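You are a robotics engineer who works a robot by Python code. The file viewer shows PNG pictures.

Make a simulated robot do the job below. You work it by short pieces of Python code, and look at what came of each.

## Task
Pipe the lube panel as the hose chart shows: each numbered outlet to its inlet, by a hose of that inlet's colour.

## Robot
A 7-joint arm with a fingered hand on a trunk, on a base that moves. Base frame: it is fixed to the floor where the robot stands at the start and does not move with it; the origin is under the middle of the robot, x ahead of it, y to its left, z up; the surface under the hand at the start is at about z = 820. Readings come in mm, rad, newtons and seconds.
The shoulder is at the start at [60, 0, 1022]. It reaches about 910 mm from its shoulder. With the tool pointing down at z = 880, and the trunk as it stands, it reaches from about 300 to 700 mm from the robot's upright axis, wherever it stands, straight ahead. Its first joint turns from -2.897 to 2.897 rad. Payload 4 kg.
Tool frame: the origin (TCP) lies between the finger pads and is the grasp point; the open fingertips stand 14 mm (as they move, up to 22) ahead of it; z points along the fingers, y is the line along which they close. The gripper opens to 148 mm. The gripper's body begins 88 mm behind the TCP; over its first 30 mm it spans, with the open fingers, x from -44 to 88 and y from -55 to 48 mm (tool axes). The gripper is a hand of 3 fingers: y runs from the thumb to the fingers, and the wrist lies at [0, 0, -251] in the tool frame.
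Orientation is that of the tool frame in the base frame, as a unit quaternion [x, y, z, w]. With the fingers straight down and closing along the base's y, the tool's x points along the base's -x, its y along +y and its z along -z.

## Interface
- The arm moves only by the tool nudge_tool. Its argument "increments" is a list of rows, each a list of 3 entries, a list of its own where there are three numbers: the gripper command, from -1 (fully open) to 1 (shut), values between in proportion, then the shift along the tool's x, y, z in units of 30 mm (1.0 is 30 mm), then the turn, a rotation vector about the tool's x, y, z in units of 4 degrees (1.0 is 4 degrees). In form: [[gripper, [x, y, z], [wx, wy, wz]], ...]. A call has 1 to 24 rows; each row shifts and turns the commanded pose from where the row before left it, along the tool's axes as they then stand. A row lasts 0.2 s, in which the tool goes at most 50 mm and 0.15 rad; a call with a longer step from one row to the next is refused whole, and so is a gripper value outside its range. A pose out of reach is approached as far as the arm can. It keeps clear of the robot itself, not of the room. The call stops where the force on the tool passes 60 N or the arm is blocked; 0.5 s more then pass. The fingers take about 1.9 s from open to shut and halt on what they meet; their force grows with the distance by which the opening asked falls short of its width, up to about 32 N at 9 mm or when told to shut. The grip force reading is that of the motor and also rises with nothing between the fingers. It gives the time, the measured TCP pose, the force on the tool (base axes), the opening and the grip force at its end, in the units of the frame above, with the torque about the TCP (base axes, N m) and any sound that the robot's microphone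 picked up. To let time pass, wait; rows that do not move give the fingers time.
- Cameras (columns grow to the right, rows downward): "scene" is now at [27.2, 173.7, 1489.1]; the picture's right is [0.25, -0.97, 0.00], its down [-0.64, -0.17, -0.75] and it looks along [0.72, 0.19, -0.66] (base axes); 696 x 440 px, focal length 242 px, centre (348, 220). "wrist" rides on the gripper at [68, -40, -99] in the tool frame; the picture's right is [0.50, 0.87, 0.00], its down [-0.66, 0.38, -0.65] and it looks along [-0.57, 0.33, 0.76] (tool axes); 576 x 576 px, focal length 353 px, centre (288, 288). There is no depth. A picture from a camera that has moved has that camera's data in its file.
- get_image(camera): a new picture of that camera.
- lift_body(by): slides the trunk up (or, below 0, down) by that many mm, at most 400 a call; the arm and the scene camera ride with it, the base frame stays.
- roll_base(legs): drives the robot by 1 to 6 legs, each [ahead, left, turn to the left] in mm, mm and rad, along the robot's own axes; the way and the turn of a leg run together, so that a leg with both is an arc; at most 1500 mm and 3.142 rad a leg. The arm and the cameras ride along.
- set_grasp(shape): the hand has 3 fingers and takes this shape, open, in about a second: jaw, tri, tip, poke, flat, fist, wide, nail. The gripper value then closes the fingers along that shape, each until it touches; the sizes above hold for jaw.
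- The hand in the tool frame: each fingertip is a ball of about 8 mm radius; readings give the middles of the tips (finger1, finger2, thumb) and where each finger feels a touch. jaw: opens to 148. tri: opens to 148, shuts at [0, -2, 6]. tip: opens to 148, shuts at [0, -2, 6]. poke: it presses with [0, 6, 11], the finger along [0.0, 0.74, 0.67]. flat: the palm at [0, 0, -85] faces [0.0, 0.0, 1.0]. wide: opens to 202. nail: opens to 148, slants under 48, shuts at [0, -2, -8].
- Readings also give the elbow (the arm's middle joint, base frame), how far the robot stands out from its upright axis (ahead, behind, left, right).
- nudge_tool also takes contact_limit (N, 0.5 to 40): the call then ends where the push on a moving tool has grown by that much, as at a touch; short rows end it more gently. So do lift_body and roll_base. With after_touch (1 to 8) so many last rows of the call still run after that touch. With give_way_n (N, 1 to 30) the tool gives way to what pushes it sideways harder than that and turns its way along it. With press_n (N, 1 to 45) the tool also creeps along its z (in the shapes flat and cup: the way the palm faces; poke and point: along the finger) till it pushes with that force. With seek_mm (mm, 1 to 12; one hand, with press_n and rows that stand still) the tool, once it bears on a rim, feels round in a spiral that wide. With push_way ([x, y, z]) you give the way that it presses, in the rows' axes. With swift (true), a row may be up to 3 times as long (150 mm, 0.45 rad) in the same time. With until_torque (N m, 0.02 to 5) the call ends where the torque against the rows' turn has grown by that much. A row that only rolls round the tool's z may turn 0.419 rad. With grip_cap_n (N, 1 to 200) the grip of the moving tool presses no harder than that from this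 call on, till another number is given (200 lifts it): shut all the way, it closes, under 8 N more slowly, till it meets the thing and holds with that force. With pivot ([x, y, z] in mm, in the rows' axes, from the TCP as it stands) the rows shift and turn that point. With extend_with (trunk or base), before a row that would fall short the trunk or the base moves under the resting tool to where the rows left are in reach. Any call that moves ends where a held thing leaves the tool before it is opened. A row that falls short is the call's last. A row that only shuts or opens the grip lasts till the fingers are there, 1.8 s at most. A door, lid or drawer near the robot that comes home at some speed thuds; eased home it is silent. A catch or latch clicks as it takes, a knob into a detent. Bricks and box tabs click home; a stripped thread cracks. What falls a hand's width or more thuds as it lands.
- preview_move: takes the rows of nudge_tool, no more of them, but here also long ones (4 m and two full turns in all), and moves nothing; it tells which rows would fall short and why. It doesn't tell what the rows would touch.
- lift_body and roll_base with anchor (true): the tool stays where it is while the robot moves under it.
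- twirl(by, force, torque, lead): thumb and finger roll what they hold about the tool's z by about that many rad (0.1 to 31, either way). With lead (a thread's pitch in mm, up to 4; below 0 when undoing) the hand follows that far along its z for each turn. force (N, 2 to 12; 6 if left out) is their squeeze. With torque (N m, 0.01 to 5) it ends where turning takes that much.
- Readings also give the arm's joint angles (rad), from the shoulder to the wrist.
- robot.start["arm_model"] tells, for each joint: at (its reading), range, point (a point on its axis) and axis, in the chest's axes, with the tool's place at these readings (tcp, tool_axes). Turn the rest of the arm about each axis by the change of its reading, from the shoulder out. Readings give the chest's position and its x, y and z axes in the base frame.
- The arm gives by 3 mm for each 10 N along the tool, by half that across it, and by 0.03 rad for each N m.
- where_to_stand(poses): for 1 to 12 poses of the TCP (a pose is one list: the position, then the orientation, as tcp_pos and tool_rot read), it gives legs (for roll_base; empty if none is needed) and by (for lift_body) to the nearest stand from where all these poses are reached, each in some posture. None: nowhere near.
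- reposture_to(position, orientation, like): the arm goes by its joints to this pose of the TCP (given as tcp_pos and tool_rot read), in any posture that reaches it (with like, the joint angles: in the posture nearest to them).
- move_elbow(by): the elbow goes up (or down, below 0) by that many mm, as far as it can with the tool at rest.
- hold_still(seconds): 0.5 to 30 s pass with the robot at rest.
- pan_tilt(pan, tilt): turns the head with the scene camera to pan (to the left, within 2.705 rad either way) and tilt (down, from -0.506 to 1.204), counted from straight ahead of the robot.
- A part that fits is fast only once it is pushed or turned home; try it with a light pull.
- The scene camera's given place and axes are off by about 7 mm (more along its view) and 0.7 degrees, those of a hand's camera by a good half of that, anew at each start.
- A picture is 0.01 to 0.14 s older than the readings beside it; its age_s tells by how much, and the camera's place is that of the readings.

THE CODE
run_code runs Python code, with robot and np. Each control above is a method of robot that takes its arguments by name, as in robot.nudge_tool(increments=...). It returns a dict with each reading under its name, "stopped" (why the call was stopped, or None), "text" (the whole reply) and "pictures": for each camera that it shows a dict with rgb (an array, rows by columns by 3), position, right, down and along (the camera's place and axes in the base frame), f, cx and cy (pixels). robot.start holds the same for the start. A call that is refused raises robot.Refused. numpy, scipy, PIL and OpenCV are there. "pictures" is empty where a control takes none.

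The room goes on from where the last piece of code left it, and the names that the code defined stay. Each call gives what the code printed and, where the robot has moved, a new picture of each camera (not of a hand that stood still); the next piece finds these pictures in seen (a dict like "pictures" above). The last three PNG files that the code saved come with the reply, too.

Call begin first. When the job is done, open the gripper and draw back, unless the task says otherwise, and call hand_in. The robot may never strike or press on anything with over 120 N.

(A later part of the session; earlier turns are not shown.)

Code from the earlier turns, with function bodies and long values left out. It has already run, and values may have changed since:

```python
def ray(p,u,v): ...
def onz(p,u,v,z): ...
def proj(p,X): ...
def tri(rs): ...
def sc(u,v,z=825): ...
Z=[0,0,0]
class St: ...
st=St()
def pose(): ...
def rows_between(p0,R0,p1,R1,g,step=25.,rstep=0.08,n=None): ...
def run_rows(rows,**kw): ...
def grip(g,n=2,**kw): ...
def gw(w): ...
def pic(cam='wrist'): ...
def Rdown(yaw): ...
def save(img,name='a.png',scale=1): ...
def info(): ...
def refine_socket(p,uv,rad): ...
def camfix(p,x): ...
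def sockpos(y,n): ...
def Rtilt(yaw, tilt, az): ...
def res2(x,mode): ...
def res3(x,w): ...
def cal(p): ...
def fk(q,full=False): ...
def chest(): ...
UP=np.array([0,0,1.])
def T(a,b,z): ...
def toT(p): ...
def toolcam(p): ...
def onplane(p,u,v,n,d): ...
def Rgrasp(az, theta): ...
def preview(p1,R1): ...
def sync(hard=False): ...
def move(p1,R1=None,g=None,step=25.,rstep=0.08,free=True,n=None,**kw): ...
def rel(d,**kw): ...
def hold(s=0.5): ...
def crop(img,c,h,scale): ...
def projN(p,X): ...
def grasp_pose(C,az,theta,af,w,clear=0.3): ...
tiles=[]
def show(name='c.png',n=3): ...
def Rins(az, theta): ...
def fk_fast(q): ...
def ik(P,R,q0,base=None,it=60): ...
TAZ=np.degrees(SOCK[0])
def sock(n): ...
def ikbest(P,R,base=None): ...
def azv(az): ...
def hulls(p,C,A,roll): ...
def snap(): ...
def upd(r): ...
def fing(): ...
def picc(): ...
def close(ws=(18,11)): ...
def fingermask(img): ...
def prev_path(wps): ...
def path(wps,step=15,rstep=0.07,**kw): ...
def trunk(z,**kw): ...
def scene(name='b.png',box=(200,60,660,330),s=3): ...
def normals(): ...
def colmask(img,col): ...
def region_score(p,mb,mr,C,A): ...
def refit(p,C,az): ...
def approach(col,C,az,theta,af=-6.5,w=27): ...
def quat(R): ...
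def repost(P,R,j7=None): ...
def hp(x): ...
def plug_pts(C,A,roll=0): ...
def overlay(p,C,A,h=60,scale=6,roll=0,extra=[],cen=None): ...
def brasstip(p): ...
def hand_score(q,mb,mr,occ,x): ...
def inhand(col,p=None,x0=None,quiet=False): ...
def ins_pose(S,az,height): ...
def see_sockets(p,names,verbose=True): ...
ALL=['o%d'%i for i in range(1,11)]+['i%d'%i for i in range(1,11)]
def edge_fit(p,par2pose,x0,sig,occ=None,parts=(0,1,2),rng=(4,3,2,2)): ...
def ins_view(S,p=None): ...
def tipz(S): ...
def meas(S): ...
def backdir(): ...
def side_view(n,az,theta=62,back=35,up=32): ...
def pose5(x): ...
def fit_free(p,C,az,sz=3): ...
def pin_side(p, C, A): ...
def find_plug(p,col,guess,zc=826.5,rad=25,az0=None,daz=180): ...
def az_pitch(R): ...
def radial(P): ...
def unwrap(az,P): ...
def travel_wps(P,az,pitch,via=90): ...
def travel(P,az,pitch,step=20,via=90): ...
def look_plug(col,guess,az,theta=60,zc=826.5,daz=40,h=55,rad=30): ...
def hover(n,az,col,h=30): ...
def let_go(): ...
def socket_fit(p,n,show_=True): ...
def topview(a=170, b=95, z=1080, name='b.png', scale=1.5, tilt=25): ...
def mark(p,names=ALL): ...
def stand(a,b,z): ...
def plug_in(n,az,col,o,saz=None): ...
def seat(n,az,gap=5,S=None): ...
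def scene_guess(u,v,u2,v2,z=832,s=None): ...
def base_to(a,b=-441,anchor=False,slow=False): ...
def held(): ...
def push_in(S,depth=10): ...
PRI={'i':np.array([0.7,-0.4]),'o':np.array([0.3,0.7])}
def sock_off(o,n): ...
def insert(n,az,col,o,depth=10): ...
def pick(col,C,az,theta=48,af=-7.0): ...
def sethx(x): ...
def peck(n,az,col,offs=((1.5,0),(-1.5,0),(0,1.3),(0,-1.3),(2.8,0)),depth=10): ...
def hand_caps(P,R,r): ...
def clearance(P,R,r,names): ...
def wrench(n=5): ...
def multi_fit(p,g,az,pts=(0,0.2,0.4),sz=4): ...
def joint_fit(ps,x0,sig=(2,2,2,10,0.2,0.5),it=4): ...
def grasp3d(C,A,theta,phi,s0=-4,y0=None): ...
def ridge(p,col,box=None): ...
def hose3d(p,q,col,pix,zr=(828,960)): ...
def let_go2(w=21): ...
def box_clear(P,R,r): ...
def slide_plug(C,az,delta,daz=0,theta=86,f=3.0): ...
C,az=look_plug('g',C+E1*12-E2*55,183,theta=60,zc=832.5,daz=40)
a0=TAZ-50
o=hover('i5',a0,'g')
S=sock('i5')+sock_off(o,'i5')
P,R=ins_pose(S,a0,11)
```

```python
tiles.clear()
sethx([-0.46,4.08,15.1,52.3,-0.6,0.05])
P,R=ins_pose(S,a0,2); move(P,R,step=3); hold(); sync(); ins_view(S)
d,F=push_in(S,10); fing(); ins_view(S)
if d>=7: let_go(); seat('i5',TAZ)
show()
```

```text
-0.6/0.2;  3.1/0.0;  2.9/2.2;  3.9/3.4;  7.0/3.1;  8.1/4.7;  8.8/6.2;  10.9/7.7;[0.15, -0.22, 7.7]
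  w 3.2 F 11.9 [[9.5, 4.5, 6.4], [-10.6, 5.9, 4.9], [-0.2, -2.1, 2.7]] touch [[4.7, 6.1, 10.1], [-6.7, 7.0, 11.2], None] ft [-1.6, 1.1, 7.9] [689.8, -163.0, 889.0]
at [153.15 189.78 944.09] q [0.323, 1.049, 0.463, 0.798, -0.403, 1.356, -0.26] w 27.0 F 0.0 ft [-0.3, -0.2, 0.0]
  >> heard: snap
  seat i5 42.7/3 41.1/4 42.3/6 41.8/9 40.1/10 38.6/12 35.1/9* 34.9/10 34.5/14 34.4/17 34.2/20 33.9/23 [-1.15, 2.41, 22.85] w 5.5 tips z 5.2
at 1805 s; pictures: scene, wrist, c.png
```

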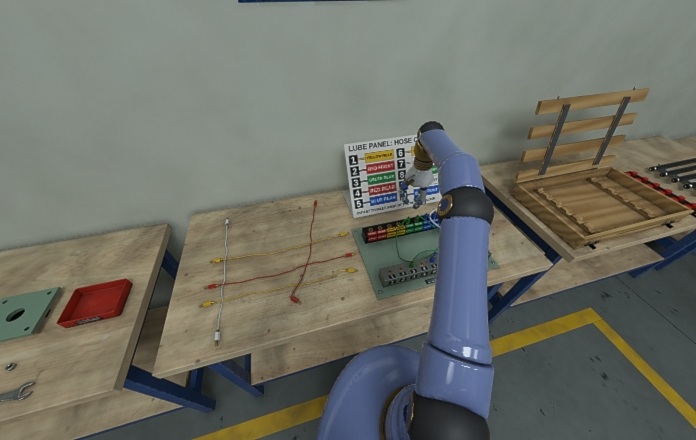

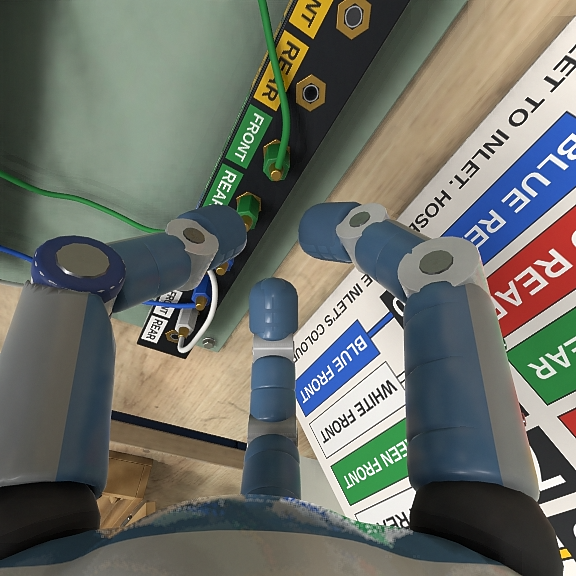

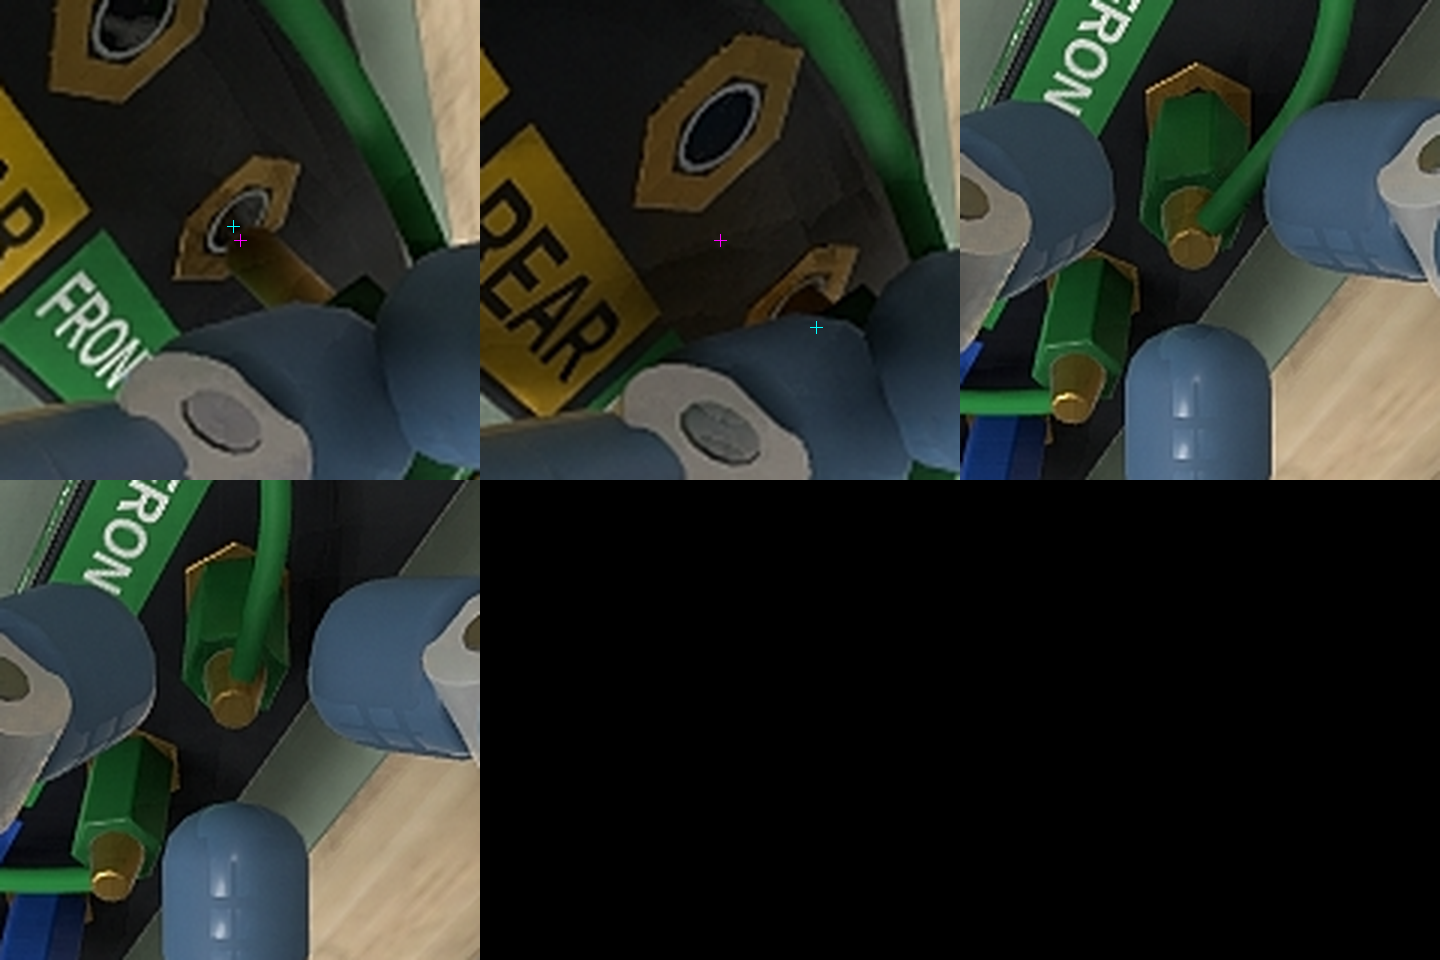

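```python
tiles.clear()
def overview(a=200,b=40,z=1080,az=195,pitch=95,name='w.png'):
    travel(T(a,b,z),az,pitch); grip(-1,n=2); hold(); sync(); p=picc(); save(p['rgb'],name,2); return p
move(st.cp+UP*50,step=15)
pv1=overview(230,40,1040)
pv2=overview(-60,40,1060,name='w2.png')
s=scene('b.png',(180,150,520,370),4)
```

```text
at [ 230.25   40.11 1040.4 ] q [0.761, 0.593, 0.536, 1.354, -0.26, 1.201, -0.489] w 23.5 F 0.0 ft [1.4, -0.8, 0.3]
at [ -60.26   39.78 1059.9 ] q [0.435, 0.229, 0.696, 1.831, -0.171, 1.054, 0.061] w 148.0 F 0.1 ft [0.4, -0.9, 0.4]
at 1815 s; pictures: scene, wrist, w.png, w2.png, b.png
```

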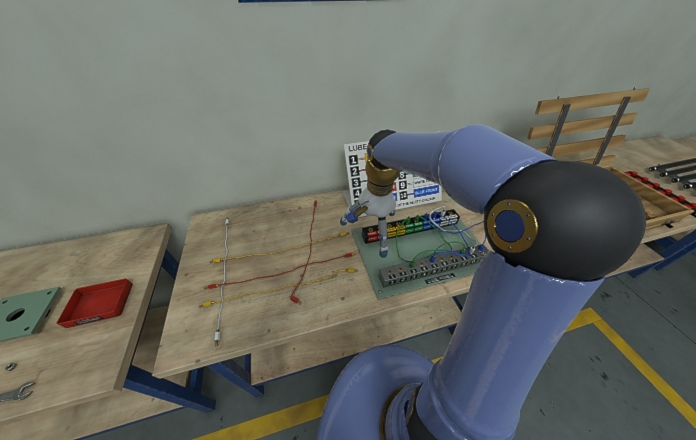

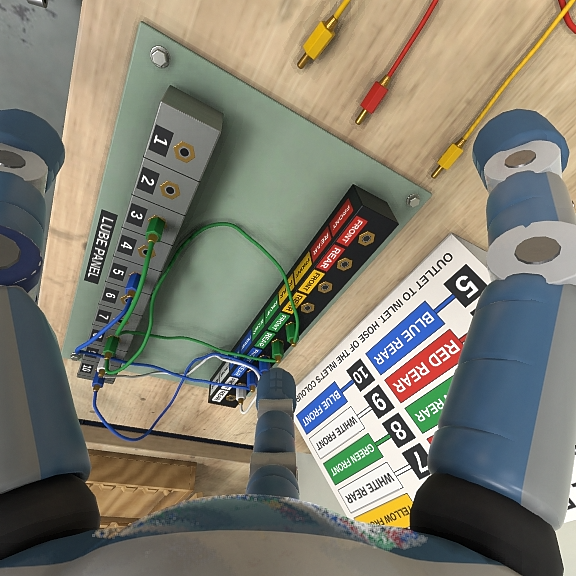

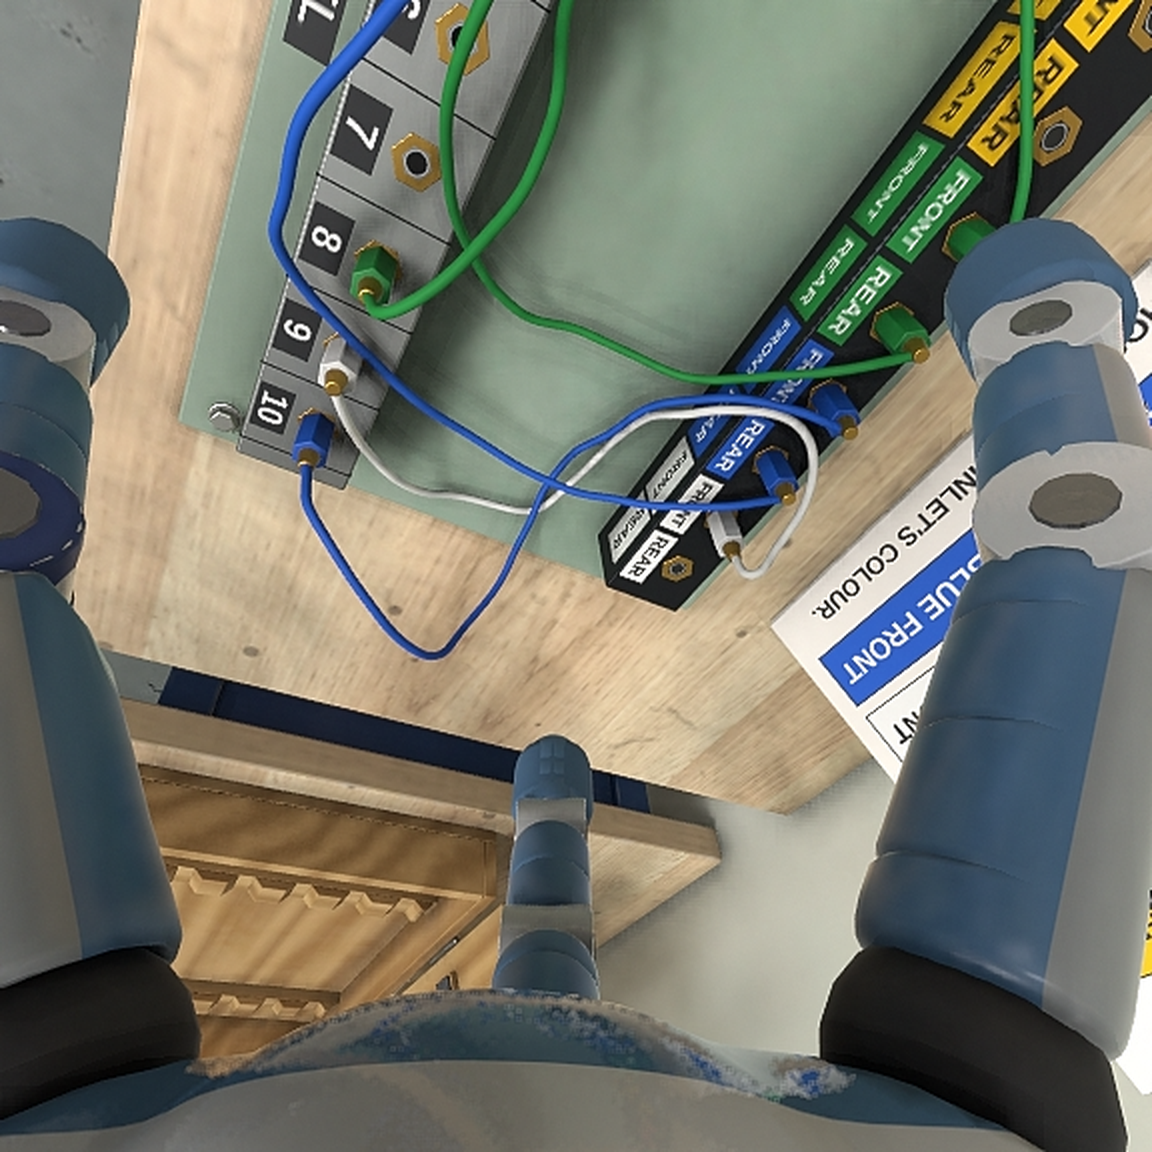

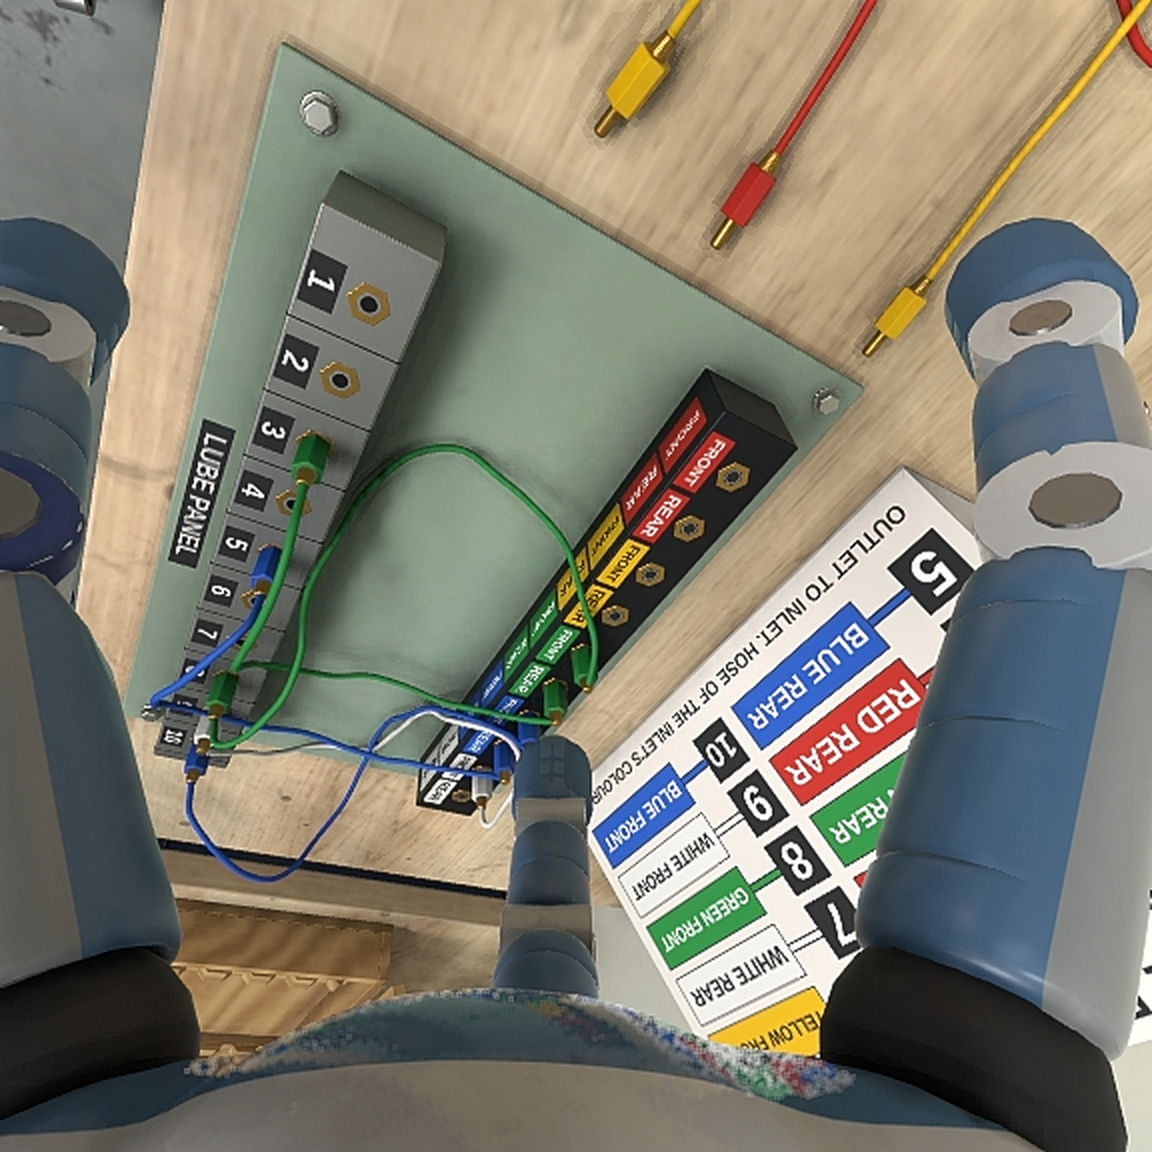

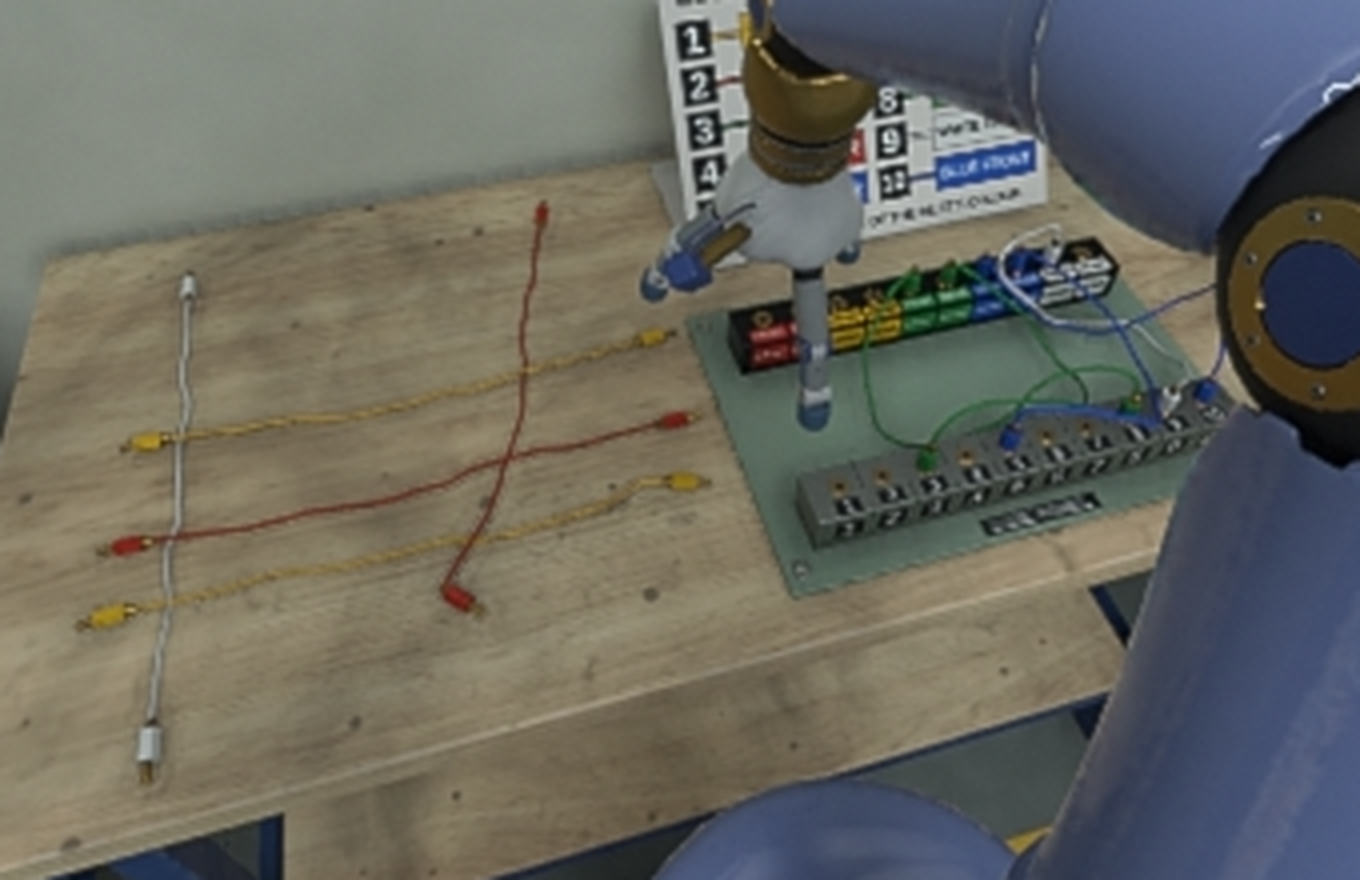

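```python
tiles.clear()
gy=onz(pv2,900/2,320/2,826.5); gy2=onz(pv2,870/2,352/2,826.5); azy=np.degrees(np.arctan2(*(gy2-gy)[1::-1]))%360; print(toT(gy),azy)
bolt1=onz(pv2,826/2,401/2,832); bolt2=onz(pv2,320/2,114/2,832); print(toT(bolt1),toT(bolt2))
P,R=grasp_pose(gy,azy,48,-7,24)
for stn in ((-115,-441,1090),(-230,-441,1090),(-300,-441,1050),(-300,-500,1050)):
    print(stn,ikbest(P,R,stand(*stn)))
sethx([0,1,7.7,25,0,0])
P,R=ins_pose(sock('o1'),TAZ+10,0)
for stn in ((-230,-441,1090),(-300,-441,1050),(-300,-500,1050)):
    print(stn,ikbest(P,R,stand(*stn)))
```

```text
[-95.1  235.24 826.5 ] 282.7882454463676
[-44.81 229.74 832.  ] [-45.59 -38.66 832.  ]
(-115, -441, 1090) (array([-0.6 ,  1.38, -0.23,  0.6 , -0.48,  1.43, -1.13]), 0, 0.56)
(-230, -441, 1090) (array([-0.45,  1.27, -0.22,  0.84, -0.55,  1.21, -1.19]), 0, 0.79)
(-300, -441, 1050) (array([-0.33,  1.18, -0.21,  0.89, -0.59,  1.17, -1.28]), 0, 0.84)
(-300, -500, 1050) (array([-0.25,  1.44, -0.05,  0.33, -0.68,  1.42, -1.42]), 26.5, 0.3)
(-230, -441, 1090) (array([ 1.15,  0.55,  0.84,  2.21, -0.23,  0.26, -0.68]), 0, 0.36)
(-300, -441, 1050) (array([ 1.18,  0.52,  0.75,  2.01,  0.03,  0.49, -1.01]), 0, 0.56)
(-300, -500, 1050) (array([ 0.99,  0.6 ,  0.69,  1.84, -0.06,  0.53, -0.85]), 0, 0.72)
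at 1815 s; pictures: none, as the robot has not moved
```

```python
tiles.clear()
grip(gw(60),n=1)
base_to(-290,-441); trunk(1060)
C,az=look_plug('y',gy,azy,theta=58,daz=30); p6=picc(); save(p6['rgb'],'w.png',2); show()
```

```text
base [-293.74 -442.81] 0.003 tcp [-235.55   39.04 1060.1 ] q [0.436, 0.229, 0.698, 1.833, -0.168, 1.056, 0.058]
at [-102.95  235.09 1019.85] q [-0.007, 1.094, 0.604, 0.426, -0.888, 1.689, -1.588] w 61.0 F 0.0 ft [0.2, -0.1, -0.2]
at [-103.26  235.77  881.6 ] q [-0.002, 1.141, 0.513, 0.864, -1.054, 1.382, -1.232] w 61.0 F 0.0 ft [0.1, -0.1, -0.7]
plug y T [-96.33 232.01 826.5 ] az 288.3 score 0.89 pin 1.00/0.00 edge 0.22 n 137
at 1830 s; pictures: scene, wrist, w.png, c.png
```

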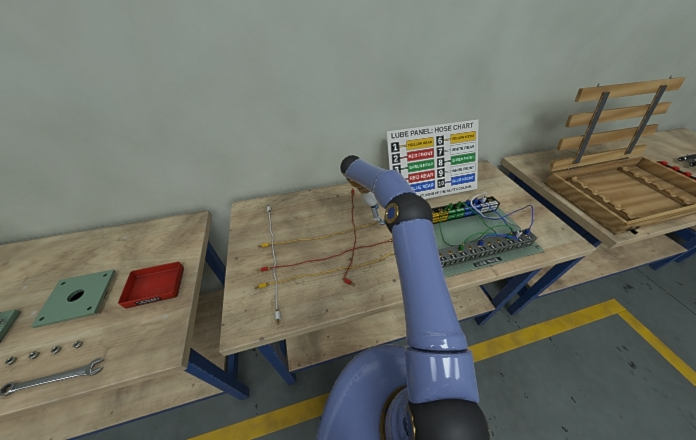

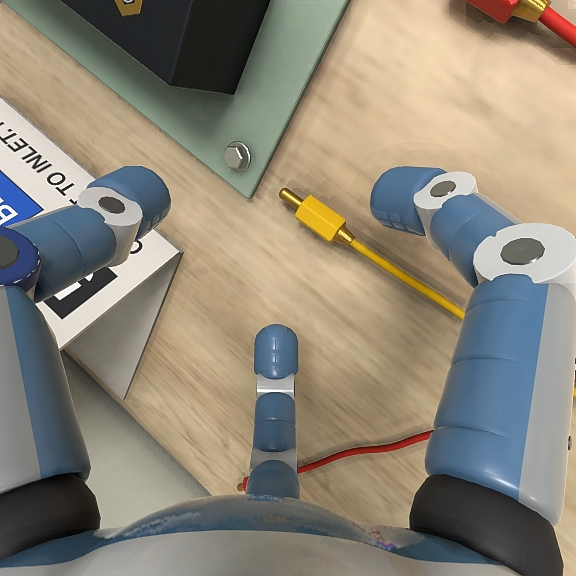

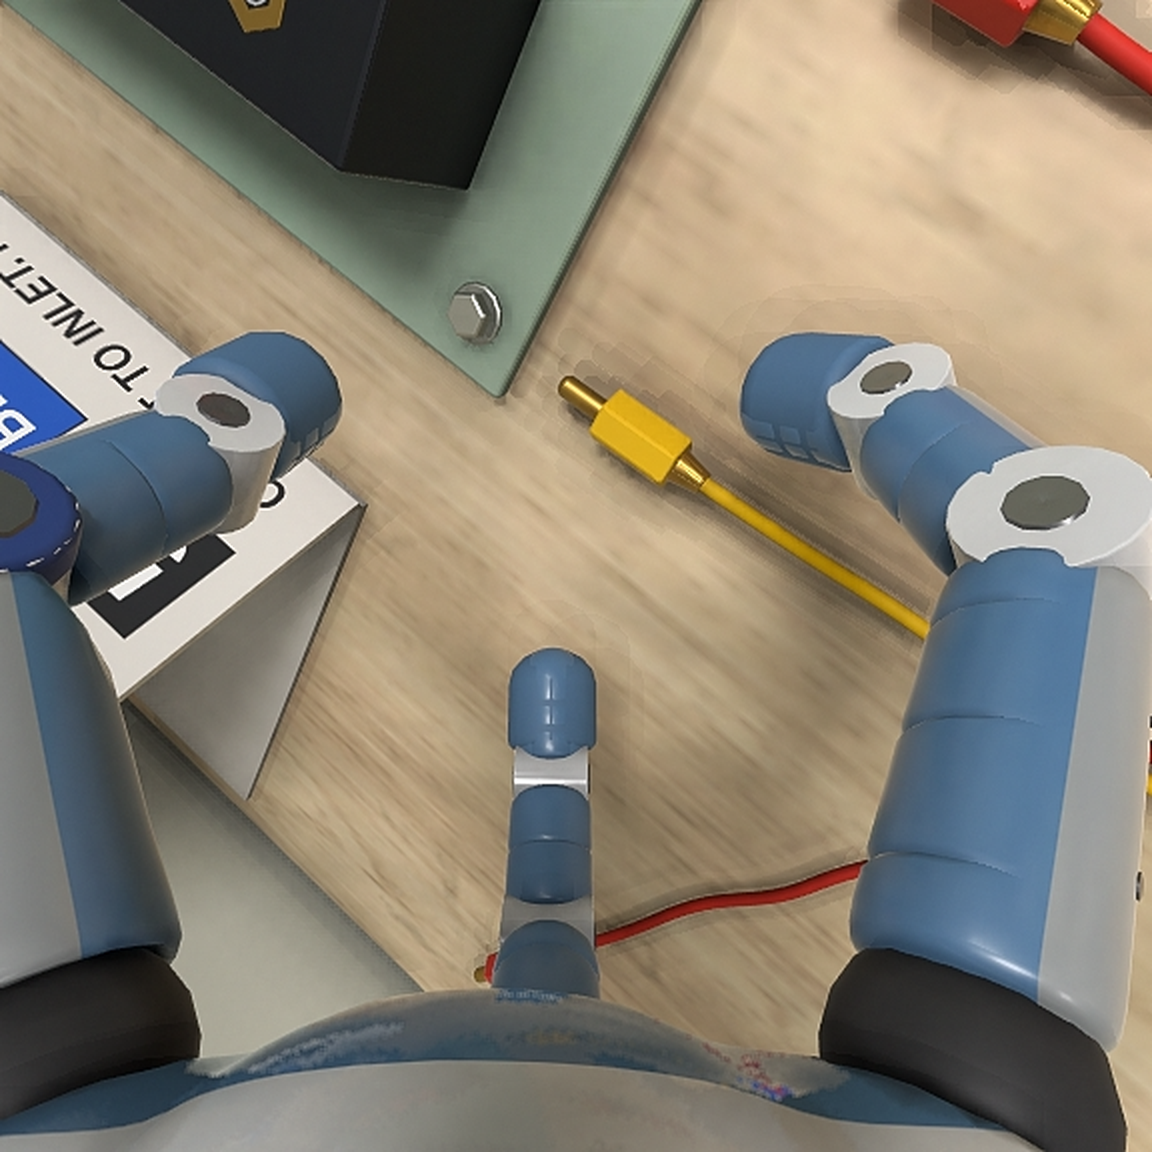

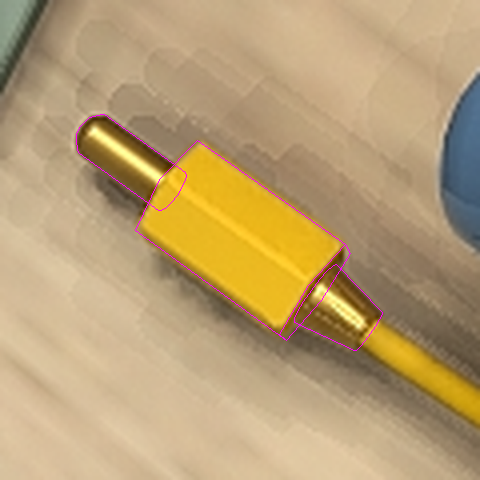

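```python
tiles.clear()
wb=onz(p6,476.5/2,312.5/2,827); print('washer',toT(wb),'corner',toT(onz(p6,498/2,396/2,826)))
for z in (830,832,834): print(z,toT(onz(p6,467/2,314/2,z)))
print('dia',np.linalg.norm(onz(p6,476/2,283/2,827)-onz(p6,477/2,343/2,827)),np.linalg.norm(onz(p6,467/2,292/2,832)-onz(p6,467/2,336/2,832)))
pick('y',C,az,theta=48); show()
```

```text
washer [-42.16 232.41 827.  ] corner [-57.12 247.62 826.  ]
830 [-41.56 233.06 830.  ]
832 [-42.69 232.2  832.  ]
834 [-43.83 231.34 834.  ]
dia 14.460489367805913 10.3802037734505
at [-100.78  231.72  862.24] q [-0.054, 1.119, 0.422, 1.04, -1.19, 1.292, -1.117] w 26.7 F 0.0 ft [0.0, 0.7, 0.1]
  refit [0.93 0.69 0.  ] daz 0.1 edge 0.24 n 141
STOPPED: stopped in row 7: the force on the tool changed by as much as was asked; the commanded pose now lies on the ro
  contact dz 0.5 [[11.4, 11.1, 15.5], [-11.8, 10.7, 15.1], None]
  w 7.2 F 4.8 [[11.6, 4.4, 5.9], [-11.8, 4.6, 5.2], [-0.3, -7.2, 4.7]] touch [[6.3, 7.3, 8.3], [-6.9, 7.4, 8.6], [-0.4, -3.2, 10.8]] ft [-0.5, -0.9, 3.0] [674.7, 84.2, 838.9]
  w 6.6 F 11.7 [[9.6, 3.8, 4.9], [-10.8, 4.2, 5.3], [-0.6, -3.4, 2.7]] touch [[6.2, 5.0, 8.8], [-6.3, 5.2, 9.5], None] ft [-0.2, 0.2, 0.1] [675.8, 84.8, 853.7]
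inhand [-0.68  4.48 15.14 47.48 -1.12 -0.01] tip [ -1.17 -13.94  32.04] edge 0.23 n 61 fingers s -6.4 h 7.7
at 1846 s; pictures: scene, wrist, c.png
```

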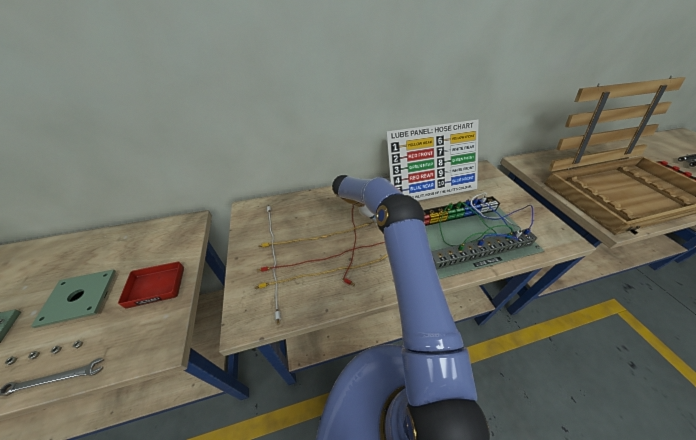

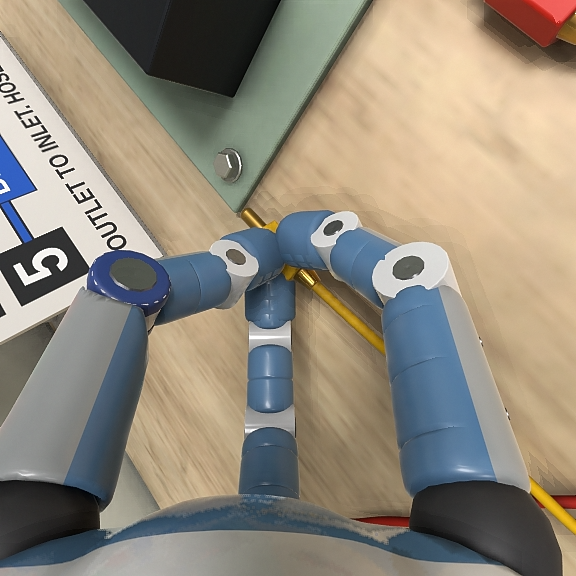

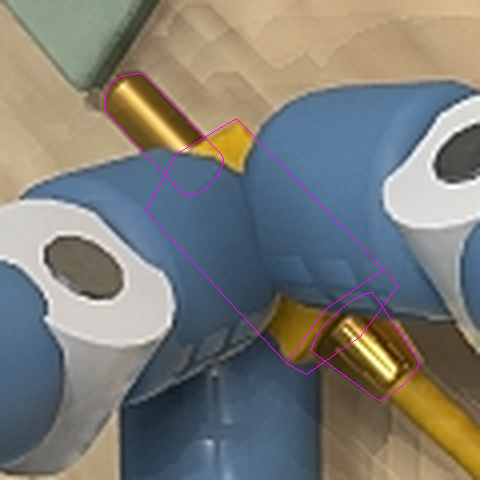

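```python
tiles.clear()
def plugC(): return st.cp+st.cR@hp(st.hx)[0]
def creep_down(n,f=1.8,dz=1.0):
    F0=(st.r.get('mean force') or [0,0,0])[2]; log=[]
    for k in range(n):
        r=run_rows(rows_between(st.cp,st.cR,st.cp-UP*dz,st.cR,st.g,n=1)+[[st.g,Z,Z]]*3); st.cp=st.cp-UP*dz
        F=r.get('mean force') or r['ft_force']; log.append('%.1f/%.1f'%(plugC()[2],F[2]))
        if r['stopped']: sync(True); break
        if F[2]>f: break
    print(' '.join(log)); return F[2]>f
BOLT=T(-42.2,232.4,831.5); a_=az_pitch(st.cR)[0]
tgt=BOLT+azv(a_)*0.5+UP*(6.5+9)
move(st.cp+UP*(tgt[2]-plugC()[2]),step=3); move(st.cp+tgt-plugC(),step=5); hold(); sync(); inhand('y',x0=st.hx)
tgt=BOLT+azv(a_)*0.5+UP*(6.5+3); move(st.cp+tgt-plugC(),step=2); hold(); sync()
ok=creep_down(7); snap(); fing(); show()
```

```text
inhand [-0.45  4.18 14.76 47.14 -1.14  0.06] tip [ -0.94 -14.14  31.76] edge 0.22 n 65 fingers s -6.9 h 7.4
839.3/0.1 838.3/-0.2 837.3/-0.3 836.3/0.3 835.3/-0.2 834.3/-0.5 833.3/-0.1
  w 6.6 F 12.1 [[9.6, 3.8, 4.9], [-9.8, 4.5, 4.4], [-0.6, -3.4, 2.7]] touch [[5.9, 4.7, 9.6], [-6.0, 5.9, 10.4], None] ft [0.2, -0.2, -0.8] [689.8, 34.9, 846.6]
at 1858 s; pictures: scene, wrist, c.png
```

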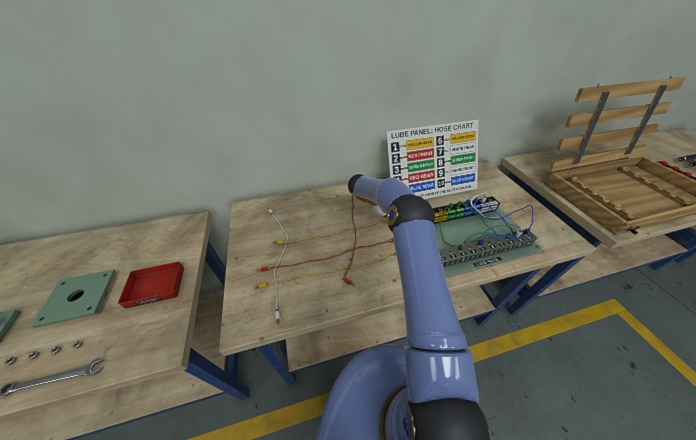

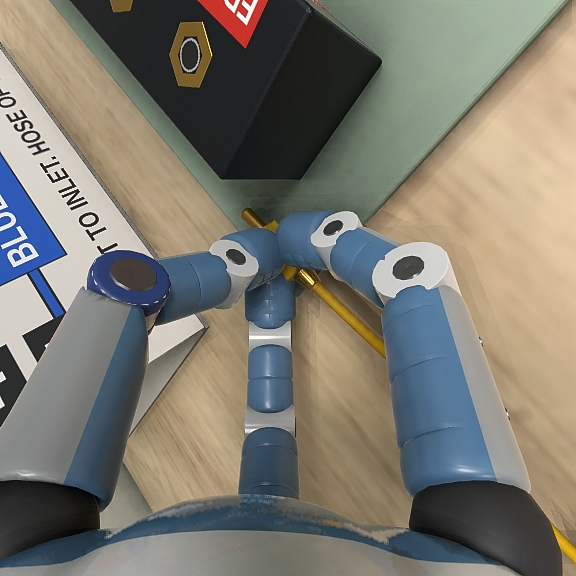

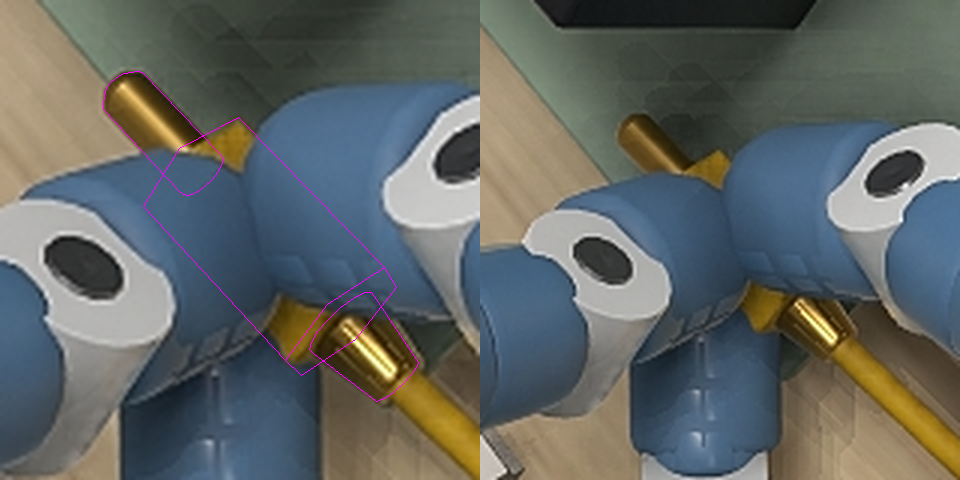

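```python
tiles.clear()
move(st.cp+UP*25,step=4); held()
s=scene('b.png',(220,170,460,340),6)
```

```text
at 1859 s; pictures: scene, wrist, b.png
```

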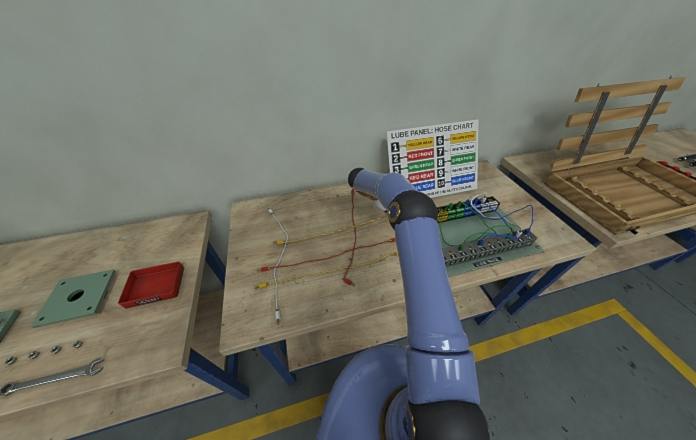

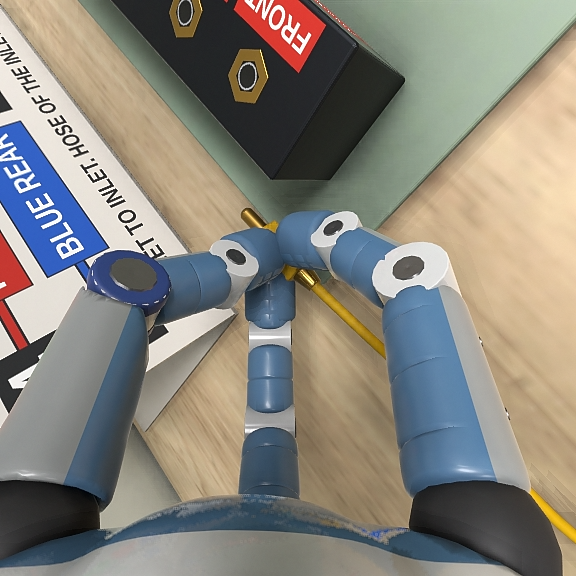

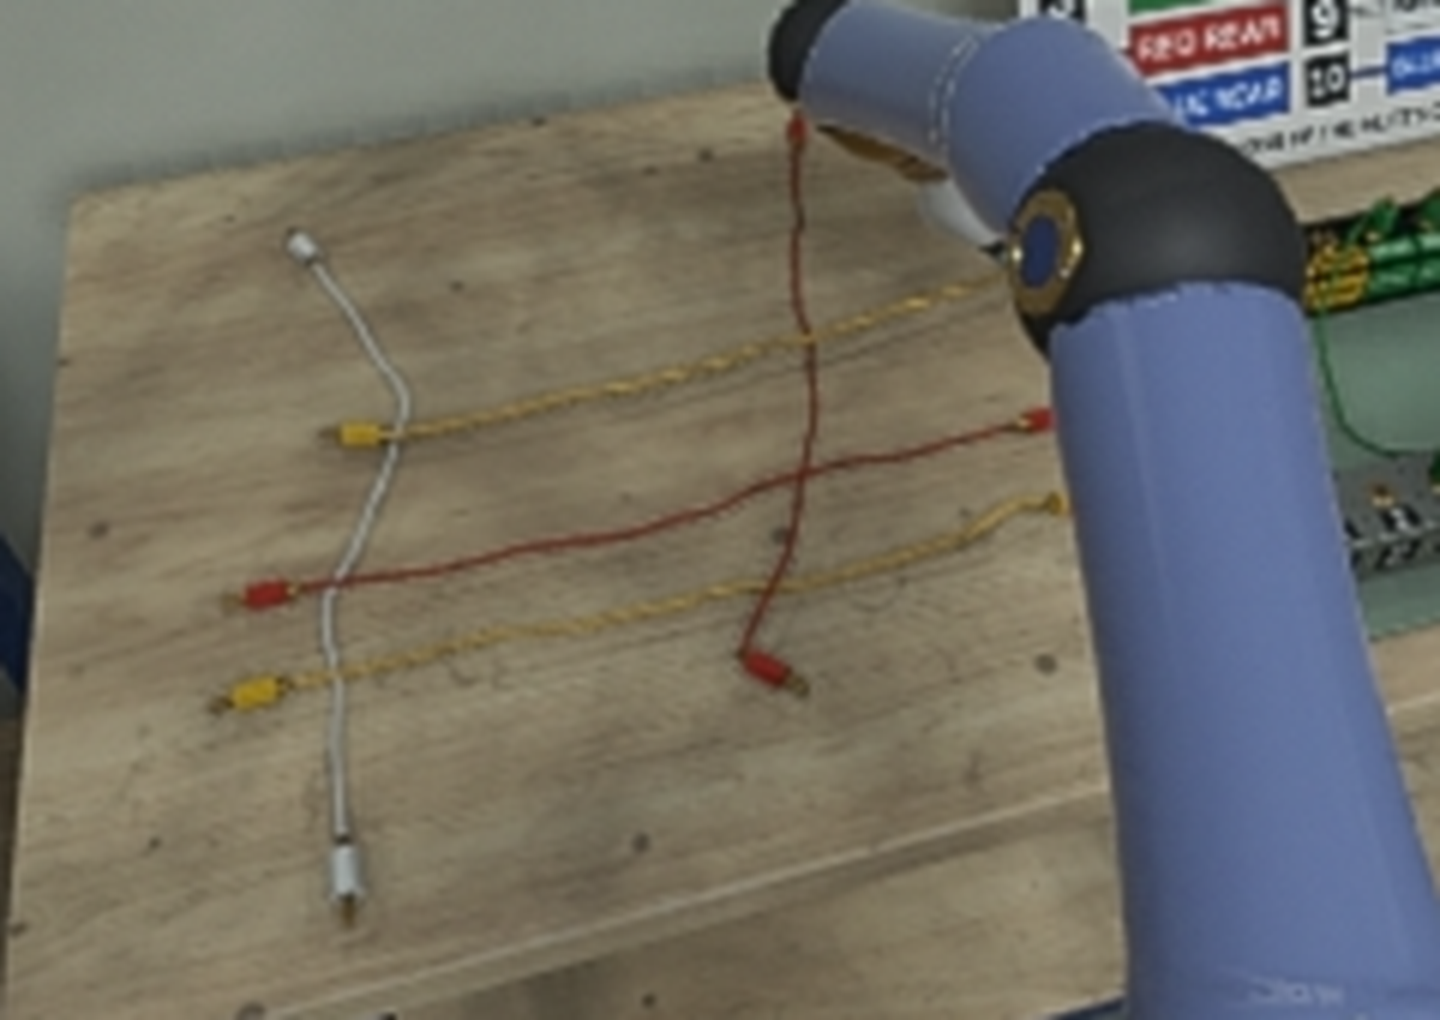

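```python
tiles.clear()
a_=az_pitch(st.cR)[0]
path([(T(-110,225,960),Rgrasp(a_,42))],step=12); trunk(1140); held()
path([(T(-200,210,1120),Rgrasp(a_,35)),(T(-260,200,1215),Rgrasp(a_,30))],step=12); held(); hold(); fing()
s=scene('b.png',(220,120,460,340),5)
```

```text
at [-110.26  225.09  959.74] q [-0.108, 0.967, 0.393, 1.072, -1.183, 1.414, -1.157] w 6.6 F 12.4 ft [0.5, -0.5, -0.1]
at [-260.56  199.81 1215.2 ] q [-0.483, 0.899, 0.326, 0.752, -1.253, 1.874, -1.328] w 6.3 F 12.2 ft [-0.5, -0.2, -0.3]
  w 6.3 F 12.2 [[9.6, 3.8, 4.9], [-9.8, 4.5, 4.4], [-0.6, -3.4, 2.7]] touch [[5.6, 5.3, 10.1], [-5.9, 6.0, 9.5], None] ft [0.6, 0.0, -0.1] [600.4, 230.0, 1215.3]
at 1870 s; pictures: scene, wrist, b.png
```

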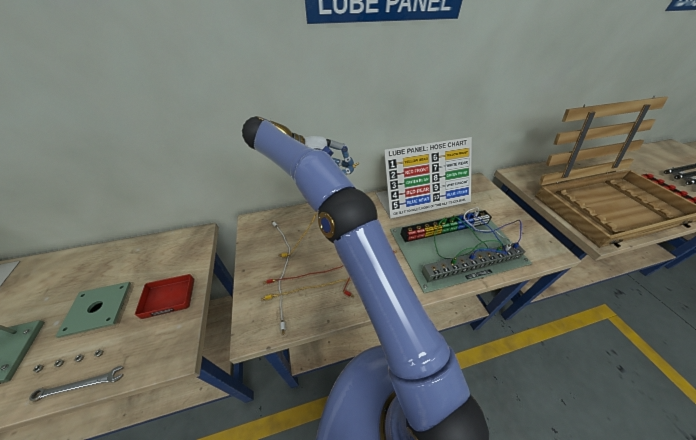

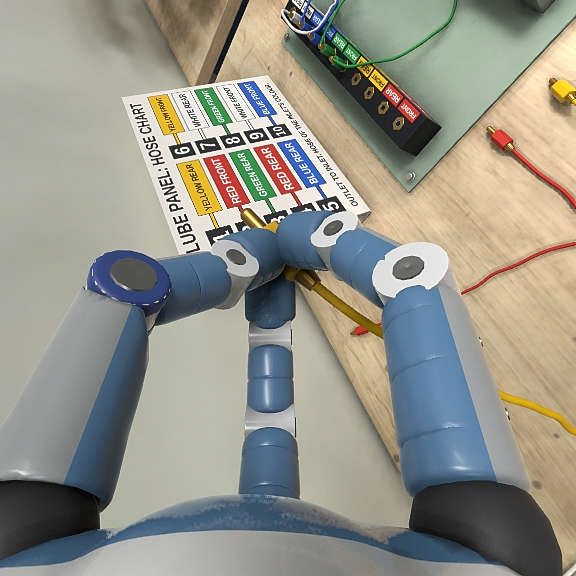

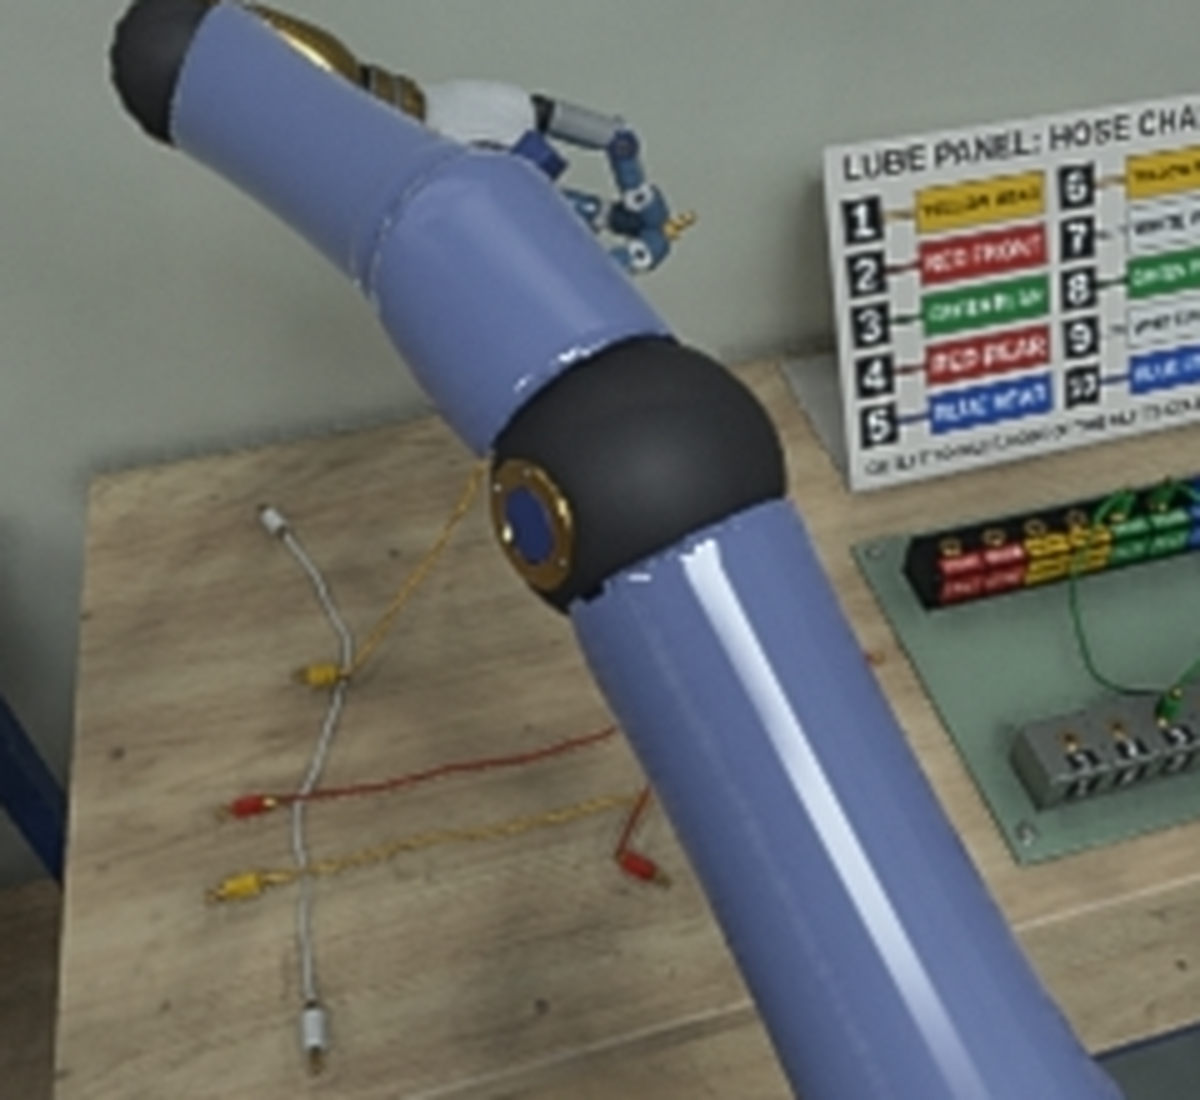

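```python
path([(T(-285,190,1290),Rgrasp(a_,30))],step=6); held(); hold(); s1=pic('scene')
path([(T(-190,180,1280),Rgrasp(a_,30))],step=8); held(); hold(); fing(); s2=pic('scene')
save(np.hstack([s1['rgb'][190:340,230:380],s2['rgb'][190:340,230:380]]),'b.png',5)
```

```text
at [-285.01  189.47 1289.53] q [-0.752, 1.1, -1.136, 0.211, -0.084, 1.939, -1.796] w 6.3 F 11.7 ft [-0.3, -0.2, -0.8]
at [-190.21  180.12 1279.88] q [-0.932, 0.911, -1.143, 0.876, -0.218, 1.497, -1.772] w 6.3 F 11.8 ft [-0.3, -0.5, -0.5]
  w 6.3 F 12.0 [[9.6, 3.8, 4.9], [-9.8, 4.5, 4.4], [-0.6, -3.4, 2.7]] touch [[5.8, 5.5, 10.4], [-6.1, 5.9, 10.7], None] ft [0.3, 0.3, -0.9] [601.4, 157.1, 1279.4]
at 1880 s; pictures: scene, wrist, b.png
```

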